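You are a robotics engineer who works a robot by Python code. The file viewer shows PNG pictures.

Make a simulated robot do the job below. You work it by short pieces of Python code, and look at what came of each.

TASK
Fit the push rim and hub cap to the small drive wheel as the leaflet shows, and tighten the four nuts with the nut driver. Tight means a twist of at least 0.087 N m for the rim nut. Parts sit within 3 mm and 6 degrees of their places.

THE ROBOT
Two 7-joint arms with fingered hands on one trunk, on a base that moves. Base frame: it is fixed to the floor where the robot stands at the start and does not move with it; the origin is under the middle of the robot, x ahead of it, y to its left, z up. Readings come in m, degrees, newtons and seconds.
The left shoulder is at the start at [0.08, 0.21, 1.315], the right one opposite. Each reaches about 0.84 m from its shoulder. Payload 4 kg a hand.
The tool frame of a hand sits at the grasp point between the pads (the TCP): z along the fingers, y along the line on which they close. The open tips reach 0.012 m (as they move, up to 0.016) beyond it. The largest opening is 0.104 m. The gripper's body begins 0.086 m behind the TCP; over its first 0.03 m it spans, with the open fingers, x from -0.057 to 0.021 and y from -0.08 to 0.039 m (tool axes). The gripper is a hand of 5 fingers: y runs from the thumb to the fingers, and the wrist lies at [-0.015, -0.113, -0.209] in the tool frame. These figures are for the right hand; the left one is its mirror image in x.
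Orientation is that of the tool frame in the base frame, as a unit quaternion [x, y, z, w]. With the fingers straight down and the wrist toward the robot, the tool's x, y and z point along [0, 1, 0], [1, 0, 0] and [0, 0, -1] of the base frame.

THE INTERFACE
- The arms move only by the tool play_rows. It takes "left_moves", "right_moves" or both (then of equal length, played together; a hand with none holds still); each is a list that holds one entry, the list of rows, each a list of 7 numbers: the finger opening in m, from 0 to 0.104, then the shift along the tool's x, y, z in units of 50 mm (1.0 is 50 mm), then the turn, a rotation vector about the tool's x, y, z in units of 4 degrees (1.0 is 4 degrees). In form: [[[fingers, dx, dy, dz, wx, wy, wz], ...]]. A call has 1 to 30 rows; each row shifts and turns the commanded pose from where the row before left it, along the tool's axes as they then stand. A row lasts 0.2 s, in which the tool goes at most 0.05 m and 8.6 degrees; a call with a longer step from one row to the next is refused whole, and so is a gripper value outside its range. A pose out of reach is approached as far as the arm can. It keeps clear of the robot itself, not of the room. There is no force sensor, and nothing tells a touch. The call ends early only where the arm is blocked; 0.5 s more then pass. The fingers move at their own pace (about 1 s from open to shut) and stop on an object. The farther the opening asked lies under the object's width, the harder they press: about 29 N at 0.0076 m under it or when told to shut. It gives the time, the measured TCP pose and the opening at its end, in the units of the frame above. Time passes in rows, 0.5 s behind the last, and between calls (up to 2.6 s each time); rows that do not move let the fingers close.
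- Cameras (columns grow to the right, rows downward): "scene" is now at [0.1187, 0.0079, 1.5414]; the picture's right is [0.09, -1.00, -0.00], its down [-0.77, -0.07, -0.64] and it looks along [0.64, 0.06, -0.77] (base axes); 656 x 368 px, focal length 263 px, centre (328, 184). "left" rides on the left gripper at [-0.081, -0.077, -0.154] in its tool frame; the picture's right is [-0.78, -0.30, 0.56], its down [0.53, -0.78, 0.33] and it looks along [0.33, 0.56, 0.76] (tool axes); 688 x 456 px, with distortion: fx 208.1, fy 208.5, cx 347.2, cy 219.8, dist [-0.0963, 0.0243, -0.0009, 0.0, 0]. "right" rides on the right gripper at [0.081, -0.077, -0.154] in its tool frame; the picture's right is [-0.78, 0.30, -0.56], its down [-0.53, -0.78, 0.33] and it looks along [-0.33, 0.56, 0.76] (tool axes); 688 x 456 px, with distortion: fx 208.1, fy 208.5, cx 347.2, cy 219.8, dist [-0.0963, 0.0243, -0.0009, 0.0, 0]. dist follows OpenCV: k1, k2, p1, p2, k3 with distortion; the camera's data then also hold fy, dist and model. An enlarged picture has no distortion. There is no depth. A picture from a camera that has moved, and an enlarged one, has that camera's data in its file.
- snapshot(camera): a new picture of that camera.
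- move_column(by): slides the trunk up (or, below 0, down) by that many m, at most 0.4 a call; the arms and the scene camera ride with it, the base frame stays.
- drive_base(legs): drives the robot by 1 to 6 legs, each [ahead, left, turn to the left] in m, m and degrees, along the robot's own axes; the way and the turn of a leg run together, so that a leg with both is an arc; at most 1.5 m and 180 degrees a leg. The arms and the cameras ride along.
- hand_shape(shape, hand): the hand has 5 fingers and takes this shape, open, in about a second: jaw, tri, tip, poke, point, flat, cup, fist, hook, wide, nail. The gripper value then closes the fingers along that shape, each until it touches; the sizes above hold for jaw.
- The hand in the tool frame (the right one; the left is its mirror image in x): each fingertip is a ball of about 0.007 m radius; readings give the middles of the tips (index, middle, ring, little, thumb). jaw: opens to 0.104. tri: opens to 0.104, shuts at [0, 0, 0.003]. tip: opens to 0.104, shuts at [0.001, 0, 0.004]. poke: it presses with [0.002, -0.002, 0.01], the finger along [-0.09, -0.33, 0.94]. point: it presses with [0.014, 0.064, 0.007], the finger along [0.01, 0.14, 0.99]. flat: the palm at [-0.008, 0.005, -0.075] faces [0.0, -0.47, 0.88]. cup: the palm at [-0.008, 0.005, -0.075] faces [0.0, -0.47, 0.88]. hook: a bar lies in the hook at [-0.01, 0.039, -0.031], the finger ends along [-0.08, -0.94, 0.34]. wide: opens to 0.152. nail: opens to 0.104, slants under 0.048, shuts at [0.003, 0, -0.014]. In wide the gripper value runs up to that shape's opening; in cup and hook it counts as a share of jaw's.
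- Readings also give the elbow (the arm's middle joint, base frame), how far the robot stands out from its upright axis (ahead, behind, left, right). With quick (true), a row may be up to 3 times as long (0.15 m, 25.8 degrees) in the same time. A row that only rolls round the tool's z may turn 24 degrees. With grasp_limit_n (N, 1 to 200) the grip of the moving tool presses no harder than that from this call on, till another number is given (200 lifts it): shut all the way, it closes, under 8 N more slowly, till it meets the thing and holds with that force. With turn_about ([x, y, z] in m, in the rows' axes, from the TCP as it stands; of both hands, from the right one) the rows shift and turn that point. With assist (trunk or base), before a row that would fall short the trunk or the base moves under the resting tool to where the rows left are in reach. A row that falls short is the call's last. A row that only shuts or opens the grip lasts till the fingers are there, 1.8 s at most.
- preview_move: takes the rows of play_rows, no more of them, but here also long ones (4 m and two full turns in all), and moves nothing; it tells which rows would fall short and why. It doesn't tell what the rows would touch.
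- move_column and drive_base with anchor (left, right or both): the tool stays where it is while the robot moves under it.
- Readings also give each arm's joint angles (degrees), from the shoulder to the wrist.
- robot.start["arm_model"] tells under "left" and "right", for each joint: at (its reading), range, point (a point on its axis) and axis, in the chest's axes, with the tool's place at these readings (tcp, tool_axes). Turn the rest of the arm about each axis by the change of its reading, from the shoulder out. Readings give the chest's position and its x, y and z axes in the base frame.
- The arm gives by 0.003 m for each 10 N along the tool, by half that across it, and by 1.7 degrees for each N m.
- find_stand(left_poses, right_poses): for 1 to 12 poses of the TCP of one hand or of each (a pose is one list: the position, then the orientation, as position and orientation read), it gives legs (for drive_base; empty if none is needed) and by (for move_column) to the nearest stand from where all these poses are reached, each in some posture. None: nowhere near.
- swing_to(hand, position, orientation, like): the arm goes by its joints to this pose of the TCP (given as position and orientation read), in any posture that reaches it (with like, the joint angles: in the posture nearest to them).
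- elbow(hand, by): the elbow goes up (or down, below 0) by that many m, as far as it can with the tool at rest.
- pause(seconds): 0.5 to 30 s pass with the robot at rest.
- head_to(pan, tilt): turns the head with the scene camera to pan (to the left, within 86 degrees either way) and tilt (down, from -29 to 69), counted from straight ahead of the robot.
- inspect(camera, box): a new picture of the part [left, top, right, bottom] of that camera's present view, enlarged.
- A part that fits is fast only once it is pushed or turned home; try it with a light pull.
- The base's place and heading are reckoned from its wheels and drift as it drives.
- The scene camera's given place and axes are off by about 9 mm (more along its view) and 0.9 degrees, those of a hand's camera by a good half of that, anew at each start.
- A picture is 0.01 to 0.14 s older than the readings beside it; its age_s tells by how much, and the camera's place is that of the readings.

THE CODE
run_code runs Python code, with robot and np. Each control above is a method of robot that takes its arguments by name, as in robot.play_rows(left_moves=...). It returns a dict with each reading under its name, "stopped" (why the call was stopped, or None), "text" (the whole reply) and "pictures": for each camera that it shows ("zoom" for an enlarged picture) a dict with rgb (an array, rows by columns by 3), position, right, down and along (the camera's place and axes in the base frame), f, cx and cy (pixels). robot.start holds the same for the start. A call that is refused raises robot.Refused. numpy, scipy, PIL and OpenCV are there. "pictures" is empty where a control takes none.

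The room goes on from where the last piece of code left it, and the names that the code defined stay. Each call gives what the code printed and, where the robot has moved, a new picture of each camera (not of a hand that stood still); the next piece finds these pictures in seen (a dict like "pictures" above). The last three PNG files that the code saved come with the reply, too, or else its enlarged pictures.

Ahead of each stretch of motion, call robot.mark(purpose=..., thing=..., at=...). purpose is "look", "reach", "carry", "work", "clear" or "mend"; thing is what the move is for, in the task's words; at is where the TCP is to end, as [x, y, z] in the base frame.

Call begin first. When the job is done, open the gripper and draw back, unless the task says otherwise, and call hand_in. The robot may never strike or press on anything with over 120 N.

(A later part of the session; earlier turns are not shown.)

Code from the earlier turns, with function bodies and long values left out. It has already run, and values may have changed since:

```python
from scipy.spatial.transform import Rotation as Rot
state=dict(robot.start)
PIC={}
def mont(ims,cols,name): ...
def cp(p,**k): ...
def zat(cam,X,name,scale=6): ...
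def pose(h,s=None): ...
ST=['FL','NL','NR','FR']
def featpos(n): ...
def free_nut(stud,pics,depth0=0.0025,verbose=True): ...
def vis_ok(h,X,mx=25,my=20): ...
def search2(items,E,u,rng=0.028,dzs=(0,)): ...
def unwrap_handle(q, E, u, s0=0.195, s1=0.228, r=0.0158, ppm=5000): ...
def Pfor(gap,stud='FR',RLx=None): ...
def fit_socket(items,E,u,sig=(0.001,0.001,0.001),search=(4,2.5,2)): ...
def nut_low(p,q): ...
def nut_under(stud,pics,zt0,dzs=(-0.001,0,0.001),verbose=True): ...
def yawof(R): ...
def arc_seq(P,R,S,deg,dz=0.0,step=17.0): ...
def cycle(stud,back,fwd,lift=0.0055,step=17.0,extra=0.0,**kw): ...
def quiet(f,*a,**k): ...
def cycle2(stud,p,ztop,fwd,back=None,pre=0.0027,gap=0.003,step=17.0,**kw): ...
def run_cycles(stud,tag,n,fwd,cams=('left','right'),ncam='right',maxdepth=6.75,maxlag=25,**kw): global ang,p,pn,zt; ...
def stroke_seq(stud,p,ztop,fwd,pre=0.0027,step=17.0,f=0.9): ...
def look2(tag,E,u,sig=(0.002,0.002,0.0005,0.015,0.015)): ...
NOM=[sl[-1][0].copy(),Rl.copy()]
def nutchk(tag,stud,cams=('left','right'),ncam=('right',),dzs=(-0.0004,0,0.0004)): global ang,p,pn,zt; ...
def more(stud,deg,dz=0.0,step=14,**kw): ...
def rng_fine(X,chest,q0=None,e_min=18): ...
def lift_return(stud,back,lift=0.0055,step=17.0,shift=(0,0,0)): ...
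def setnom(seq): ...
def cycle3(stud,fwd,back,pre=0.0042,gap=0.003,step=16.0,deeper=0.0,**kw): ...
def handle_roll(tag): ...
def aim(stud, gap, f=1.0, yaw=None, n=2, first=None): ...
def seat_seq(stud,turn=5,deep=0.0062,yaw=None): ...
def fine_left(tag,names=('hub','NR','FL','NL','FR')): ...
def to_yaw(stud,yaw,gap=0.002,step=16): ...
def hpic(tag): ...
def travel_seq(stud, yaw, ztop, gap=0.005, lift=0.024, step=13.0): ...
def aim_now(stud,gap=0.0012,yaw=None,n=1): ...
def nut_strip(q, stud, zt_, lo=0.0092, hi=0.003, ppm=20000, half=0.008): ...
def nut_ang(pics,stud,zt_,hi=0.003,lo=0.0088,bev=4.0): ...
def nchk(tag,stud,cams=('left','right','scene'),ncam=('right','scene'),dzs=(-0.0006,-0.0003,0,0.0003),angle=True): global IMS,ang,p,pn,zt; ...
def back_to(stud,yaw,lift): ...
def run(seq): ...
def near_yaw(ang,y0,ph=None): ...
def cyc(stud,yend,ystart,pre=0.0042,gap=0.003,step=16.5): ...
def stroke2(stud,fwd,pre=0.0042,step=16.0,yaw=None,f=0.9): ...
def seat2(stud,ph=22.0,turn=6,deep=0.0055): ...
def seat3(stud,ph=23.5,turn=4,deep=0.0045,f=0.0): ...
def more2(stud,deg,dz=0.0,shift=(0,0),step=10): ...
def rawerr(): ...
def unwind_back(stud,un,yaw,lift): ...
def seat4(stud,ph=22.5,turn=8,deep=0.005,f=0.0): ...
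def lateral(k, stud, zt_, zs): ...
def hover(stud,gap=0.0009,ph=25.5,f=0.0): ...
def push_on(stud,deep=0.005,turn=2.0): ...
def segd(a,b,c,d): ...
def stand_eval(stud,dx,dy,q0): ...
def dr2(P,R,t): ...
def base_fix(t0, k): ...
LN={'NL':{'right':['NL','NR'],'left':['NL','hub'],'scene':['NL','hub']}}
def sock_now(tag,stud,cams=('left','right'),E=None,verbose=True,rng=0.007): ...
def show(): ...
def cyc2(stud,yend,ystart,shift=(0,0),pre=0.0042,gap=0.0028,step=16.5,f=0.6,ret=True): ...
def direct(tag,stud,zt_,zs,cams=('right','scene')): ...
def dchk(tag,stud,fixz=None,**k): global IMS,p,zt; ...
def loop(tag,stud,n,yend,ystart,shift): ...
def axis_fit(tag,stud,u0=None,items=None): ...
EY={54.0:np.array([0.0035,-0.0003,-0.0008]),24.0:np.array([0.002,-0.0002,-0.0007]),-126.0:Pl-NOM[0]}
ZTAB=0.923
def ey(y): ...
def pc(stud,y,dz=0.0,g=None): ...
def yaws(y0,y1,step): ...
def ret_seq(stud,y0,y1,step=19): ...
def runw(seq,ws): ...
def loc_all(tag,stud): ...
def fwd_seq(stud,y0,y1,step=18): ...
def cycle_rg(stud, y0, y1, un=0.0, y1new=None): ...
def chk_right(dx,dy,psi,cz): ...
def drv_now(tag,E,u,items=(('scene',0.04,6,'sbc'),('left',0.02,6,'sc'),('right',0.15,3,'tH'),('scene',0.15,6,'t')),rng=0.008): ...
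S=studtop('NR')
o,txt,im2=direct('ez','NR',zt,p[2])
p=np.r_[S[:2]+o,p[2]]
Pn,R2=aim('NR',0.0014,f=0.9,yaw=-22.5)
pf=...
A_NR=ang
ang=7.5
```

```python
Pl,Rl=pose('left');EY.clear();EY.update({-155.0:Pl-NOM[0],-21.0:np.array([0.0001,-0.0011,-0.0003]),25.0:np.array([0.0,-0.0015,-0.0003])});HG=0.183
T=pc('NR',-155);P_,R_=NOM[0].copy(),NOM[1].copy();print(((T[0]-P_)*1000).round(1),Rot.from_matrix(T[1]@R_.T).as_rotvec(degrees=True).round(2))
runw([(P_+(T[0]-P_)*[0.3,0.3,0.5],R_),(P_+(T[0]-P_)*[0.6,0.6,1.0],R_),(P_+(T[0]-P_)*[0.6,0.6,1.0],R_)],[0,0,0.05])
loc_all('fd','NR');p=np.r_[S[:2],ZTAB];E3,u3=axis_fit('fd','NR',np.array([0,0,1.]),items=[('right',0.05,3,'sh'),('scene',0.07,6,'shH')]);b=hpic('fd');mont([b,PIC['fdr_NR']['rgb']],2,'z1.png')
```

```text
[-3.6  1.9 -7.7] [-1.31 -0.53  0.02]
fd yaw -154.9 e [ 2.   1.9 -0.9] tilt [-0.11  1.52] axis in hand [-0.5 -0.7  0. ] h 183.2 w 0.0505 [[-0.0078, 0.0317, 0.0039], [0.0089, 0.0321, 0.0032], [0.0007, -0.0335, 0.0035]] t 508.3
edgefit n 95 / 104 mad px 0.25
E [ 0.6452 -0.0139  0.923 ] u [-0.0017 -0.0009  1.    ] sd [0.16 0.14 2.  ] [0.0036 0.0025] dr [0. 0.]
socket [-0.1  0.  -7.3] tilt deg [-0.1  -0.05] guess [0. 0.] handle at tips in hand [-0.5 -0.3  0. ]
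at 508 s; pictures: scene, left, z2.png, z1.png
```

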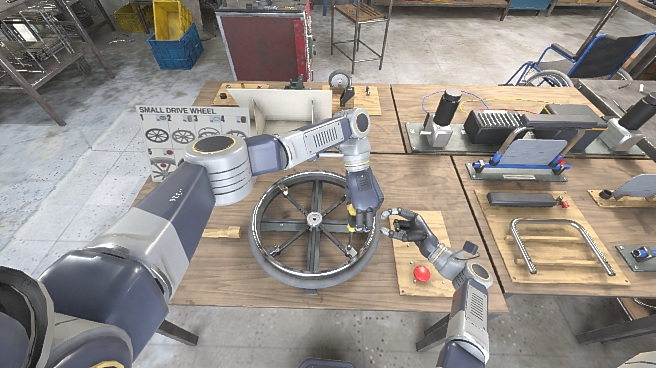

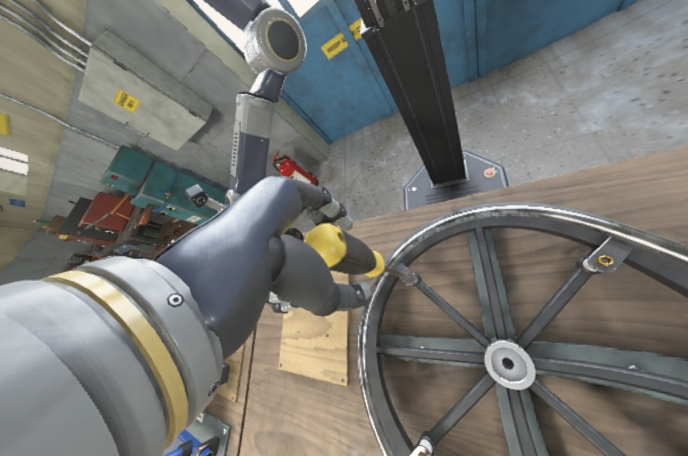

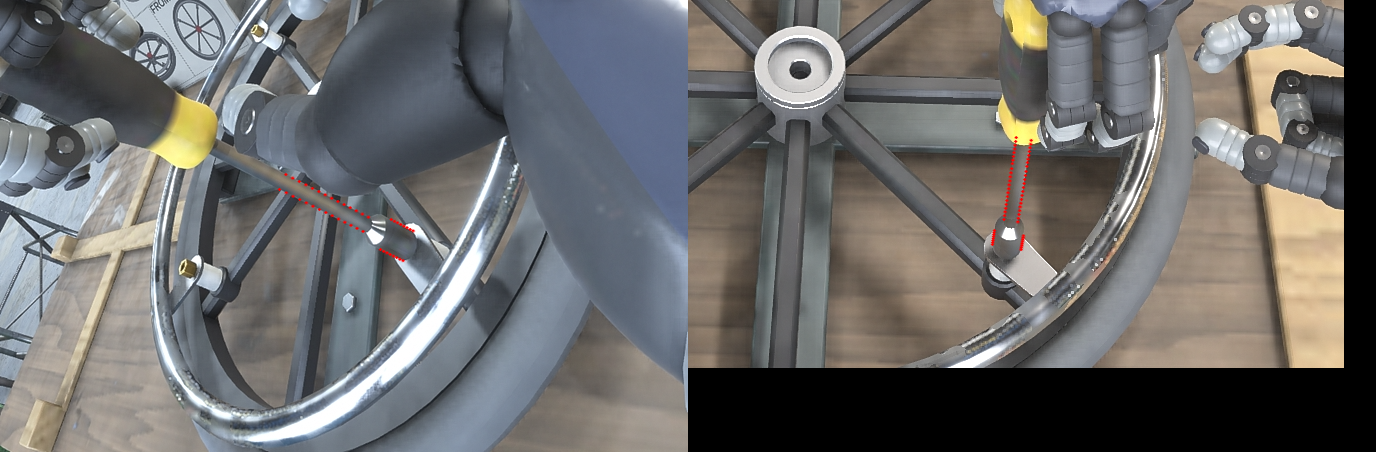

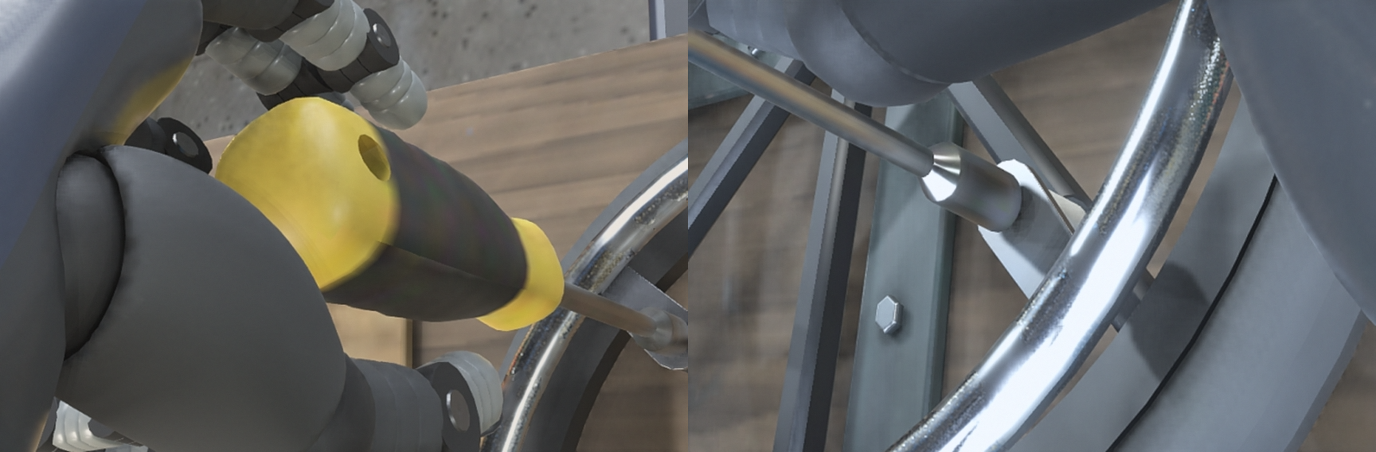

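```python
EY[-155.0]=np.array([0.0022,0.0017,-0.0009])
seq=ret_seq('NR',-155,25,step=20);runw(seq,[0.056]*(len(seq)-2)+[0.05,0.044])
print([(n_,vis_ok('left',featpos(n_),30,20)) for n_ in ST+['hub']],state['left_joint angles'])
LN['NR']['left']=['NR','NL']
loc_all('fe','NR');b=hpic('fe');mont([b,PIC['fe_hR']['rgb']],2,'z1.png')
```

```text
[('FL', False), ('NL', False), ('NR', True), ('FR', True), ('hub', True)] [-1.1, 49.6, -75.2, 83.2, 10.2, -102.0, 94.6]
fe yaw 25.0 e [ 1.4 -2.6 -0.9] tilt [0.38 0.19] axis in hand [ 1.6 -2.3 -0. ] h 182.4 w 0.0448 [[-0.009, 0.0304, 0.0032], [0.008, 0.03, 0.0048], [0.0004, -0.028, 0.0035]] t 510.9
at 511 s; pictures: scene, left, z1.png
```

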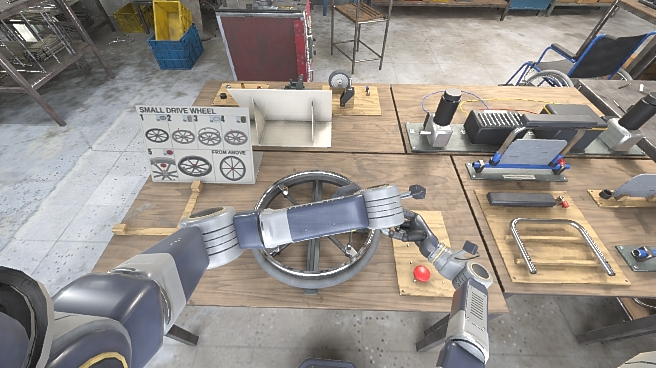

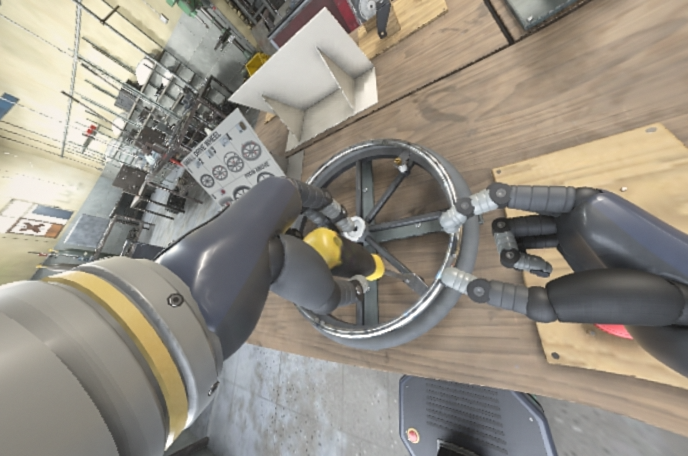

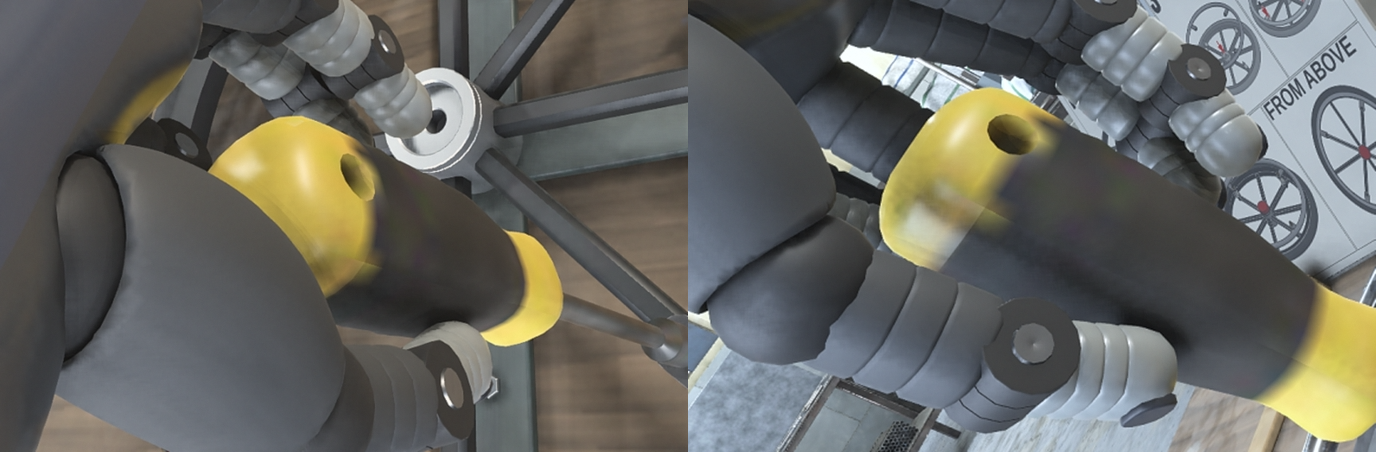

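```python
EY[25.0]=np.array([0.0014,-0.003,-0.0009]);EY[-21.0]=np.array([0.0005,-0.0014,-0.0005]);LN['NR']['left']=['NR','NL','hub']
def fwd_seq(stud,y0,y1,step=20.5):
    seq=[pc(stud,y0),pc(stud,y0)];ws=[0.04,0.0]
    for i,y in enumerate(yaws(y0,y1,step)):seq.append(pc(stud,y,dz=0.0008*min(1,(i+1)/2)));ws.append(0.0)
    return seq,ws
_rs=ret_seq
def ret_seq(stud,y0,y1,step=20.5):return _rs(stud,y0,y1,step)
seq,ws=fwd_seq('NR',25,-157.5);r=runw(seq,ws);loc_all('ff','NR');hpic('ff');NST=1
def okgrip():
    t=state['left_fingertips'];return t[4][0]>-0.003 and 0.02<state['left_width']<0.03 and abs(t[0][1]-t[1][1])<0.005
for i in range(3):
    if r.get('stopped') or not okgrip():print('check');break
    r=cycle_rg('NR',25,-157.5);NST+=1;loc_all(f'fg{i}','NR')
b=hpic('fg');zat('right',S+[0,0,0.06],'fg_c',3);mont([PIC['ff_hb']['rgb'],b,PIC['fg_hR']['rgb'],PIC['fg_c']['rgb']],2,'z1.png');print(NST,state['left_joint angles'])
```

```text
ff yaw -157.8 e [ 3.   2.1 -0.9] tilt [0.34 0.33] axis in hand [ 0.1 -0.6  0. ] h 183.8 w 0.0252 [[-0.0096, 0.0185, 0.0044], [0.0088, 0.0148, 0.0037], [0.0001, -0.0221, 0.0033]] t 514.4
fg0 yaw -157.8 e [ 2.   1.9 -1. ] tilt [0.18 0.04] axis in hand [ 0.3 -1.6  0. ] h 183.7 w 0.0248 [[-0.0093, 0.0199, 0.0038], [0.0086, 0.0178, 0.0039], [0.0002, -0.0211, 0.0027]] t 521.1
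fg1 yaw -157.9 e [2.  1.7 0.4] tilt [0.21 0.21] axis in hand [ 0.1 -1.7  0. ] h 185.1 w 0.0241 [[-0.0078, 0.0193, 0.0036], [0.0089, 0.017, 0.0039], [-0.0003, -0.0223, 0.0026]] t 527.7
fg2 yaw -157.5 e [ 2.5  1.8 -1.1] tilt [ 0.23 -0.01] axis in hand [-0.  -1.1  0. ] h 183.6 w 0.0214 [[-0.0093, 0.0173, 0.0053], [0.0095, 0.017, 0.0029], [0.0005, -0.0232, 0.0032]] t 534.4
4 [-6.0, 71.1, -79.5, 34.3, 103.3, -97.6, -118.2]
at 534 s; pictures: scene, left, z1.png
```

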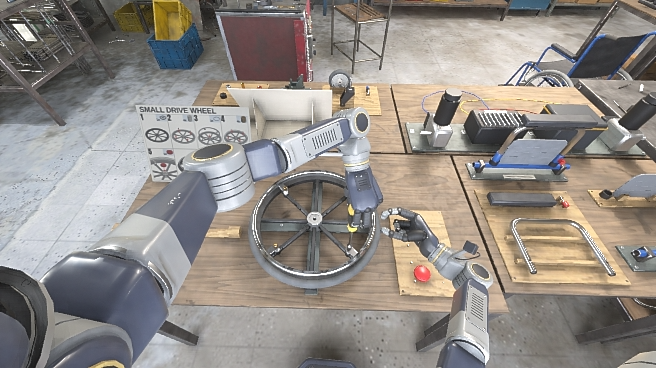

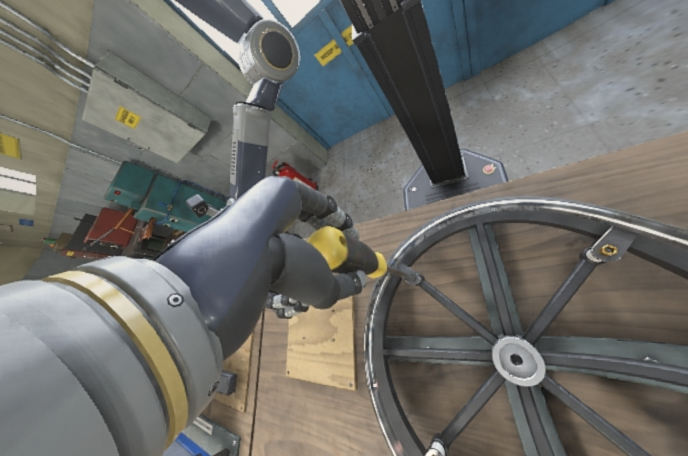

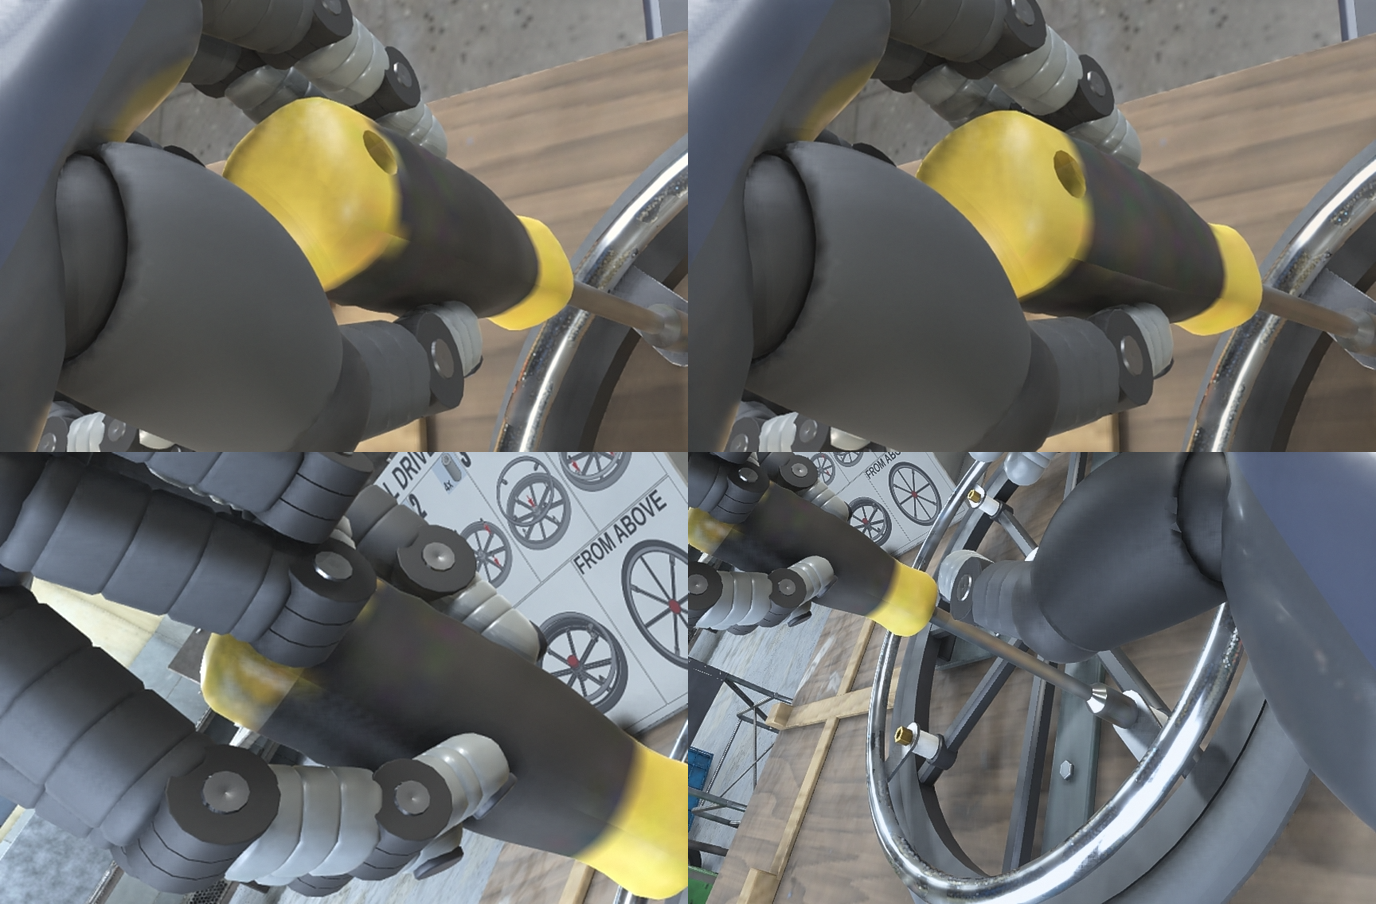

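```python
ye=-157.5
for i in range(5):
    if r.get('stopped') or not okgrip():print('check');break
    r=cycle_rg('NR',25,ye,y1new=-156);ye=-156;NST+=1;loc_all(f'fh{i}','NR')
b=hpic('fh');mont([PIC['ff_hb']['rgb'],b,PIC['fg_hR']['rgb'],PIC['fh_hR']['rgb']],2,'z1.png');print(NST,state['left_joint angles'],rawerr())
```

```text
fh0 yaw -156.1 e [2.6 1.3 0.6] tilt [0.51 0.19] axis in hand [-0.5 -1.3  0. ] h 185.3 w 0.0255 [[-0.0077, 0.0192, 0.0035], [0.0095, 0.017, 0.0029], [-0.0009, -0.0227, 0.0034]] t 541.2
fh1 yaw -156.1 e [3.3 2.  1.1] tilt [0.   0.31] axis in hand [-0.2 -0.3  0. ] h 185.8 w 0.0241 [[-0.0092, 0.0178, 0.004], [0.0078, 0.0163, 0.0034], [-0.001, -0.0232, 0.0039]] t 547.9
fh2 yaw -156.1 e [2.4 2.9 1.1] tilt [ 0.31 -0.06] axis in hand [ 1.  -0.8  0. ] h 185.8 w 0.0242 [[-0.0088, 0.0193, 0.0046], [0.0098, 0.0176, 0.003], [0.0001, -0.0216, 0.0029]] t 554.6
fh3 yaw -156.2 e [2.8 2.5 2.2] tilt [ 0.35 -0.07] axis in hand [ 0.5 -0.6  0. ] h 186.9 w 0.0261 [[-0.0088, 0.0193, 0.0046], [0.0089, 0.0157, 0.0042], [-0.0002, -0.0235, 0.0029]] t 561.4
fh4 yaw -155.6 e [3.1 1.9 2.1] tilt [0.29 0.01] axis in hand [-0.2 -0.6  0. ] h 186.8 w 0.0234 [[-0.0088, 0.0193, 0.0046], [0.0082, 0.0156, 0.0034], [-0.0032, -0.0228, 0.0023]] t 568.0
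9 [-4.9, 71.0, -78.9, 35.8, 103.1, -97.2, -116.0] 0.497
at 568 s; pictures: scene, z1.png
```

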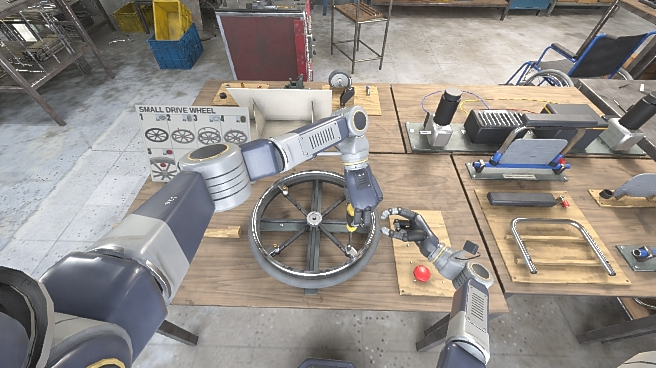

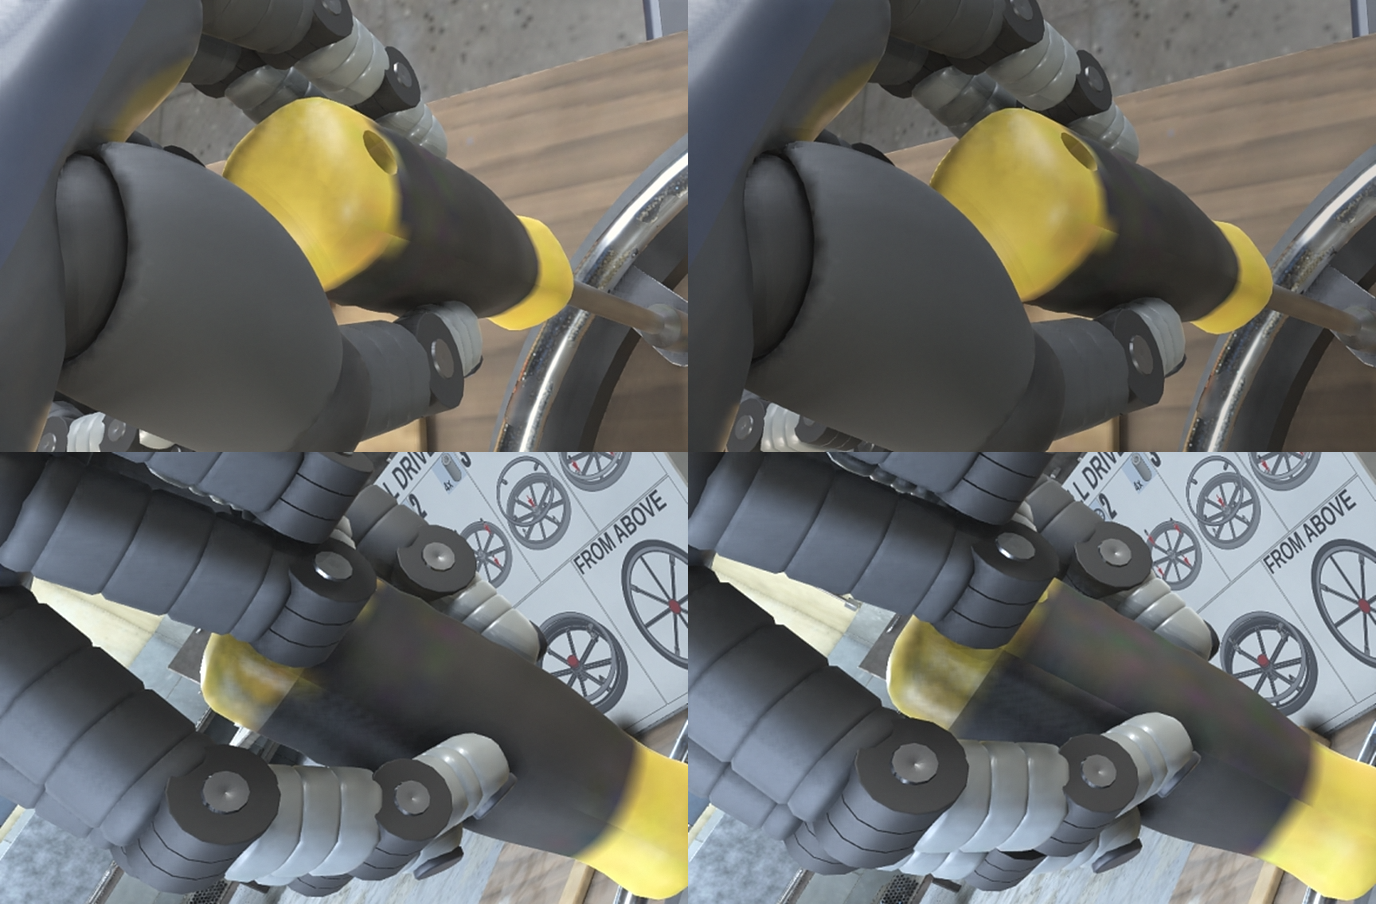

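```python
st=(NOM[0].copy(),NOM[1].copy());seq=[pc('NR',y,dz=0.0003) for y in yaws(-156,-148,12)];ws=[0.0]*len(seq)
seq.append(seq[-1]);ws.append(0.056);setnom(seq)
for k in EY:EY[k]=EY[k]+[0,0,0.0026]
HG=0.1895
rt=ret_seq('NR',-148,29);seq+=rt;ws+=[0.056]*(len(rt)-2)+[0.05,0.042];NOM[0],NOM[1]=st
a,b_=fwd_seq('NR',29,-96,step=14);seq+=a[1:];ws+=b_[1:]
r=runw(seq,ws);loc_all('fi','NR');b=hpic('fi');mont([PIC['fg_hb']['rgb'],b,PIC['ec_hb']['rgb'],PIC['fi_hR']['rgb']],2,'z1.png');print(state['left_joint angles'],rawerr())
```

```text
fi yaw -96.1 e [4.4 1.7 3. ] tilt [0.2  0.03] axis in hand [-2.8  0.2 -0. ] h 191.4 w 0.0182 [[-0.0086, 0.0139, 0.0033], [0.0093, 0.0098, 0.0008], [0.0023, -0.0085, -0.0006]] t 575.0
[19.9, 60.0, -78.7, 72.7, 86.5, -65.9, -53.0] -0.111
at 575 s; pictures: scene, left, z1.png
```

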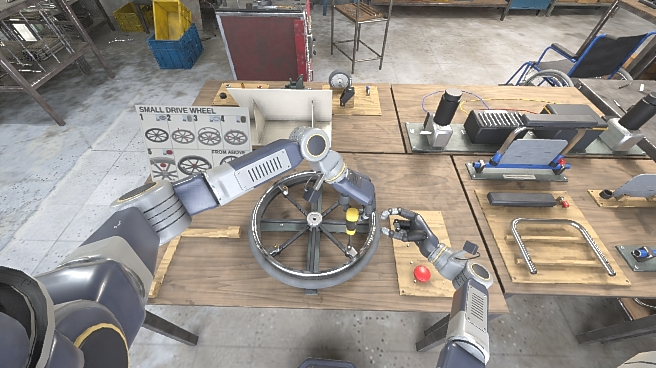

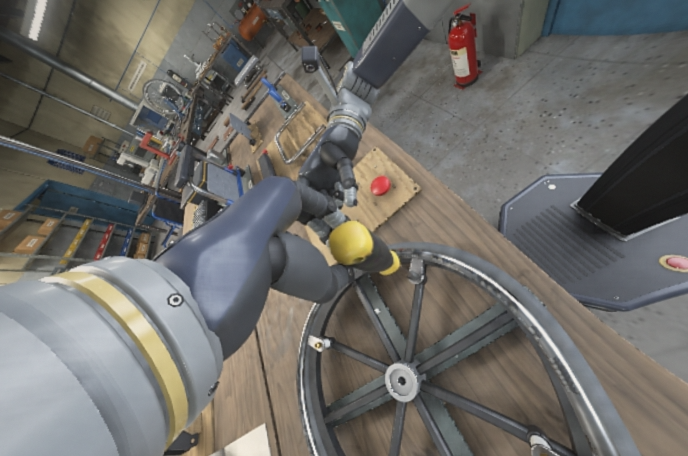

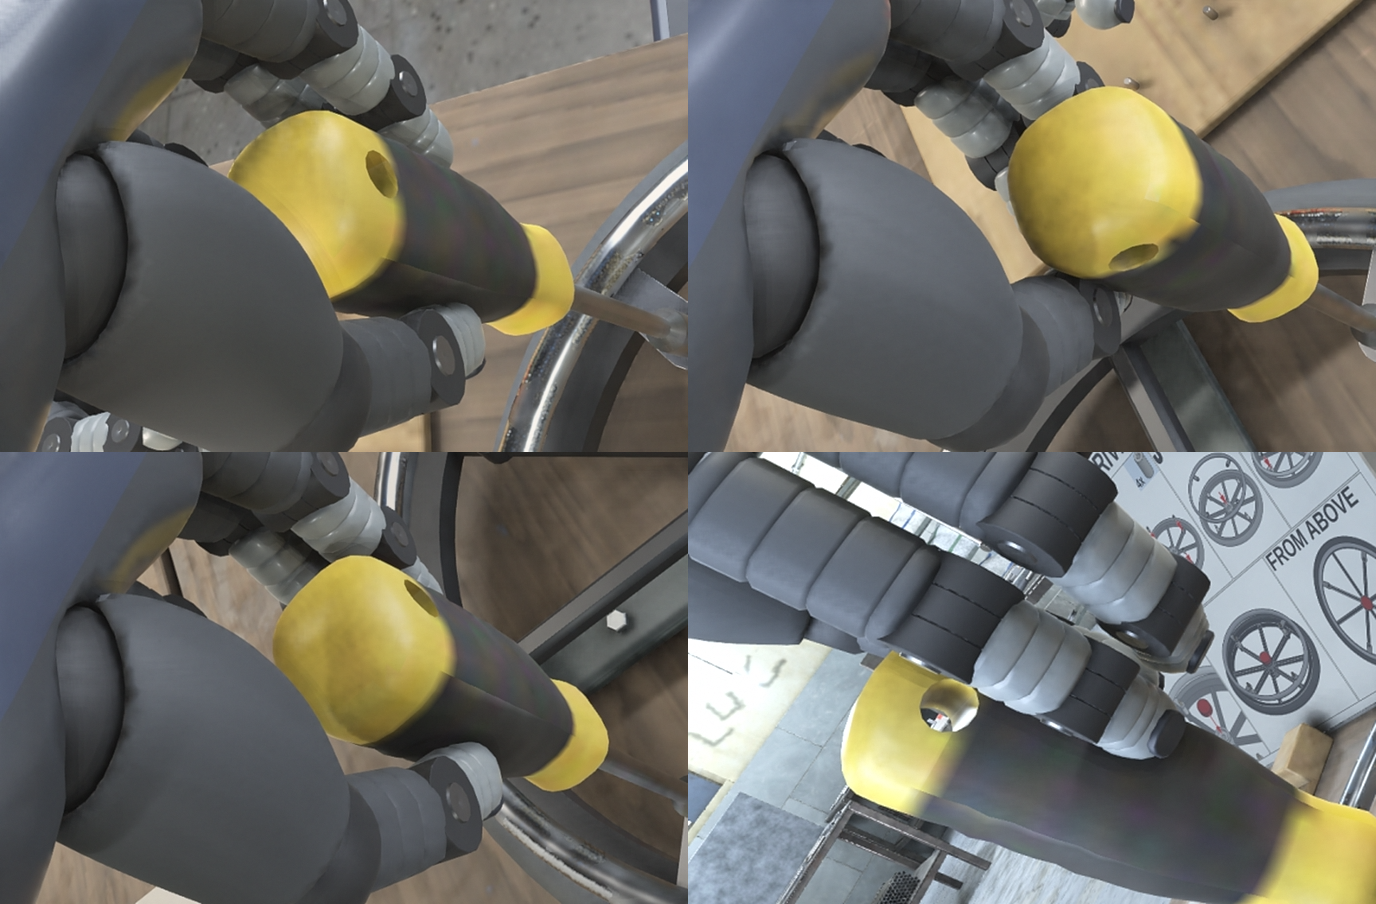

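```python
E3,u3=axis_fit('fi','NR',np.array([0.05,0,1.])/np.hypot(0.05,1)*[-1,1,1],items=[('right',0.05,3,'sh'),('scene',0.07,6,'shH')])
robot.mark(purpose='mend',thing='nut driver: let go after the slip',at=[0.645,-0.014,1.113])
runw([(NOM[0].copy(),NOM[1].copy())],[0.058])
loc_all('fj','NR');E3,u3=axis_fit('fj','NR',np.array([0,0,1.]),items=[('right',0.05,3,'sh'),('scene',0.07,6,'shH')]);b=hpic('fj')
zat('right',E3+0.21*u3,'fj_top',6);imu2=unwrap_handle(cp('fj_top'),E3,u3)[0];zat('left',E3+0.21*u3,'fj_topl',5);imu3=unwrap_handle(cp('fj_topl'),E3,u3)[0]
mont([b,PIC['fjr_NR']['rgb'],imu2,imu3],2,'z1.png')
```

```text
edgefit n 93 / 104 mad px 0.25
E [ 0.6453 -0.0139  0.9234] u [-0.0643  0.0272  0.9976] sd [0.16 0.15 1.81] [0.0037 0.003 ] dr [0. 0.]
socket [ 0.1 -0.  -6.9] tilt deg [-3.68  1.56] guess [-2.86  0.  ] handle at tips in hand [-15.5  -3.7   0.4]
fj yaw -96.0 e [2.6 2.1 2.7] tilt [0.09 0.14] axis in hand [-0.9  0.4 -0. ] h 191.2 w 0.0583 [[-0.0088, 0.0363, 0.004], [0.0091, 0.0367, 0.0039], [0.0001, -0.0384, 0.0032]] t 576.2
edgefit n 97 / 104 mad px 0.24
E [ 0.6452 -0.0138  0.923 ] u [-0.0013  0.0087  1.    ] sd [0.16 0.14 2.  ] [0.0036 0.0026] dr [0. 0.]
socket [-0.   0.  -7.3] tilt deg [-0.08  0.5 ] guess [0. 0.] handle at tips in hand [-1.4 -1.3  0. ]
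at 576 s; pictures: scene, left, z2.png, z1.png
```

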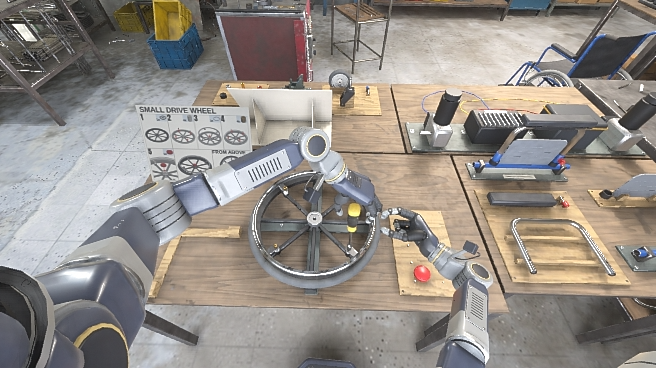

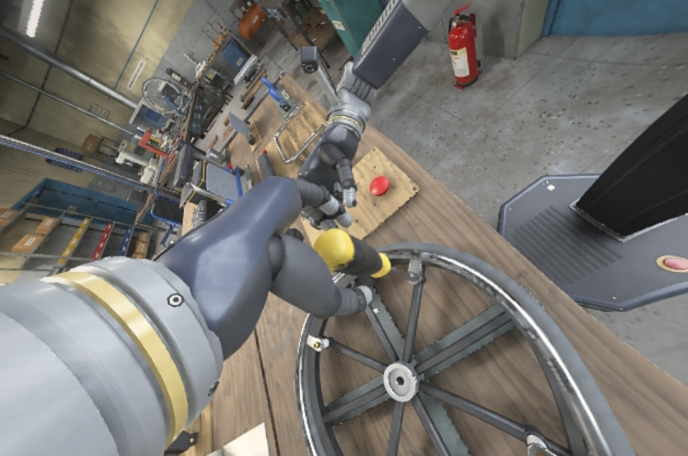

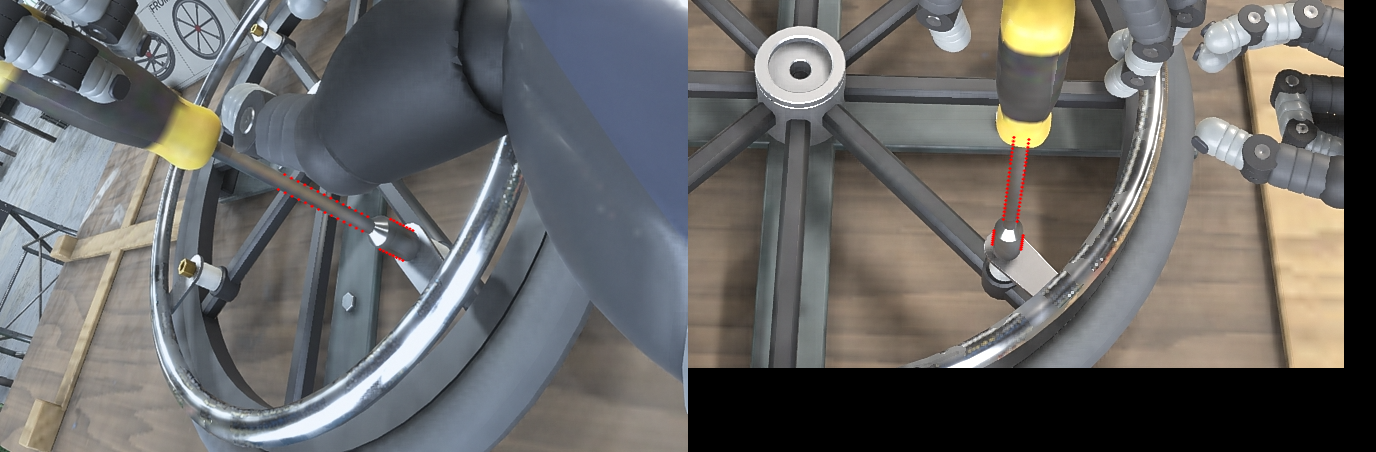

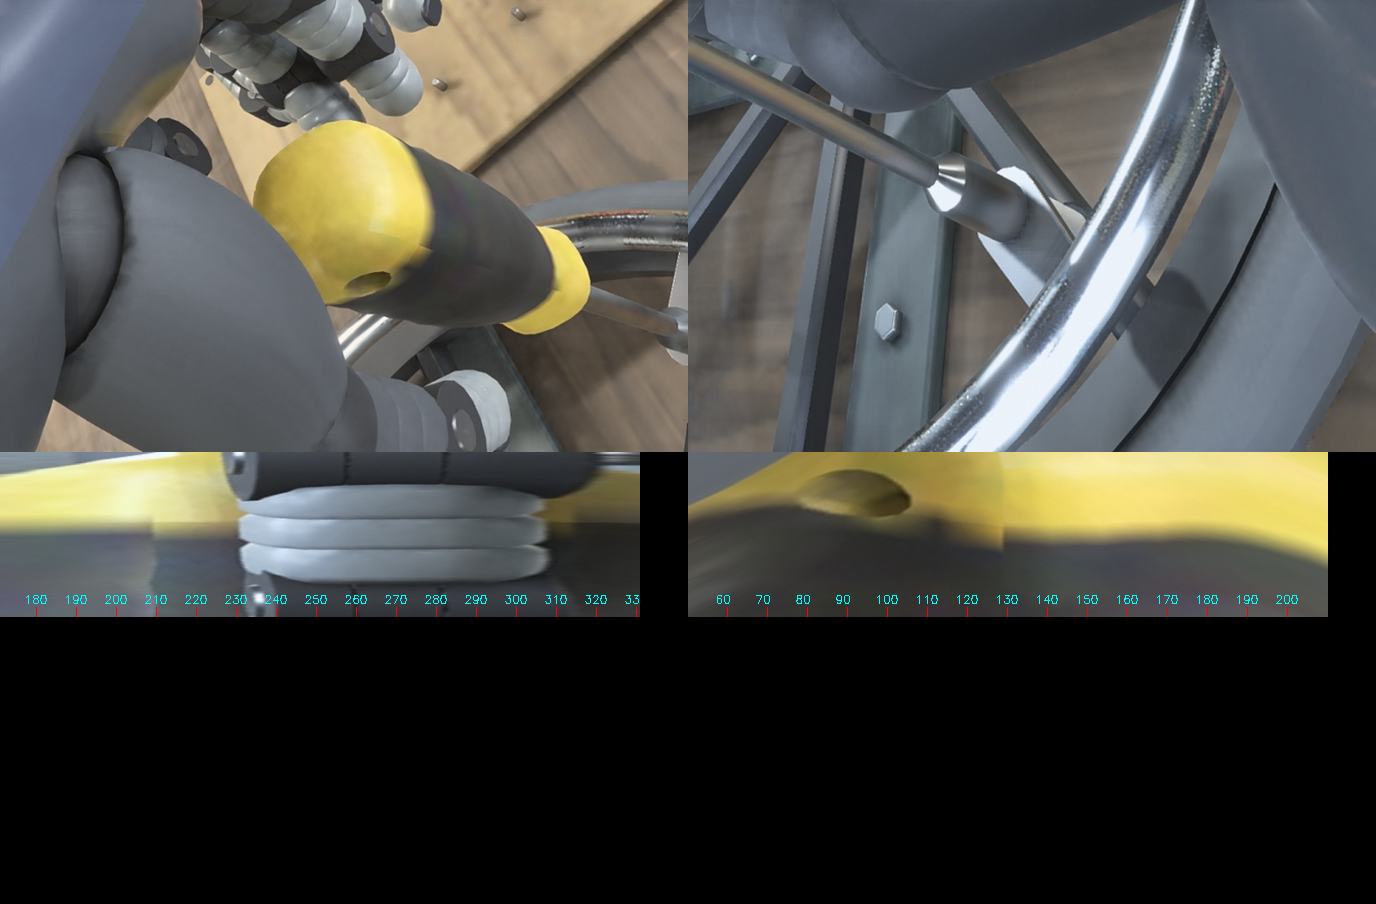

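```python
EY[-96.0]=np.array([0.0026,0.0021,0.0027]);EY[-21.0]=np.array([0.0015,-0.0008,0.0027]);EY[25.0]=np.array([0.002,-0.0025,0.0025]);HG=0.182
robot.mark(purpose='work',thing='rim nut (near right) with the nut driver',at=[0.645,-0.014,1.105])
seq=ret_seq('NR',-96,-11);runw(seq,[0.058]*(len(seq)-1)+[0.046])
LN['NR']['left']=['NR','NL','FL'];print([(n_,vis_ok('left',featpos(n_),30,20)) for n_ in ST+['hub']])
LN['NR']['left']=['NR','NL'];loc_all('fk','NR');E3,u3=axis_fit('fk','NR',np.array([0,0,1.]),items=[('right',0.05,3,'sh'),('scene',0.05,6,'sh')]);b=hpic('fk')
zat('right',E3+0.21*u3,'fk_top',6);imu2=unwrap_handle(cp('fk_top'),E3,u3)[0];zat('left',E3+0.21*u3,'fk_topl',5);imu3=unwrap_handle(cp('fk_topl'),E3,u3)[0]
mont([PIC['fd_hb']['rgb'],b,imu2,imu3],2,'z1.png')
```

```text
[('FL', False), ('NL', True), ('NR', True), ('FR', True), ('hub', False)]
fk yaw -11.0 e [2.2 0.3 1.9] tilt [ 0.28 -0.21] axis in hand [-1.5 -1.8 -0. ] h 181.3 w 0.0452 [[-0.0086, 0.029, 0.0028], [0.0091, 0.0286, 0.0032], [-0.0012, -0.0275, 0.0018]] t 577.9
edgefit n 82 / 88 mad px 0.25
E [ 0.6452 -0.0139  0.923 ] u [ 0.0007 -0.001   1.    ] sd [0.15 0.15 2.  ] [0.0038 0.0037] dr [0. 0.]
socket [-0.   0.  -7.3] tilt deg [ 0.04 -0.06] guess [0. 0.] handle at tips in hand [-1.7 -1.7 -0. ]
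at 578 s; pictures: scene, left, z2.png, z1.png
```

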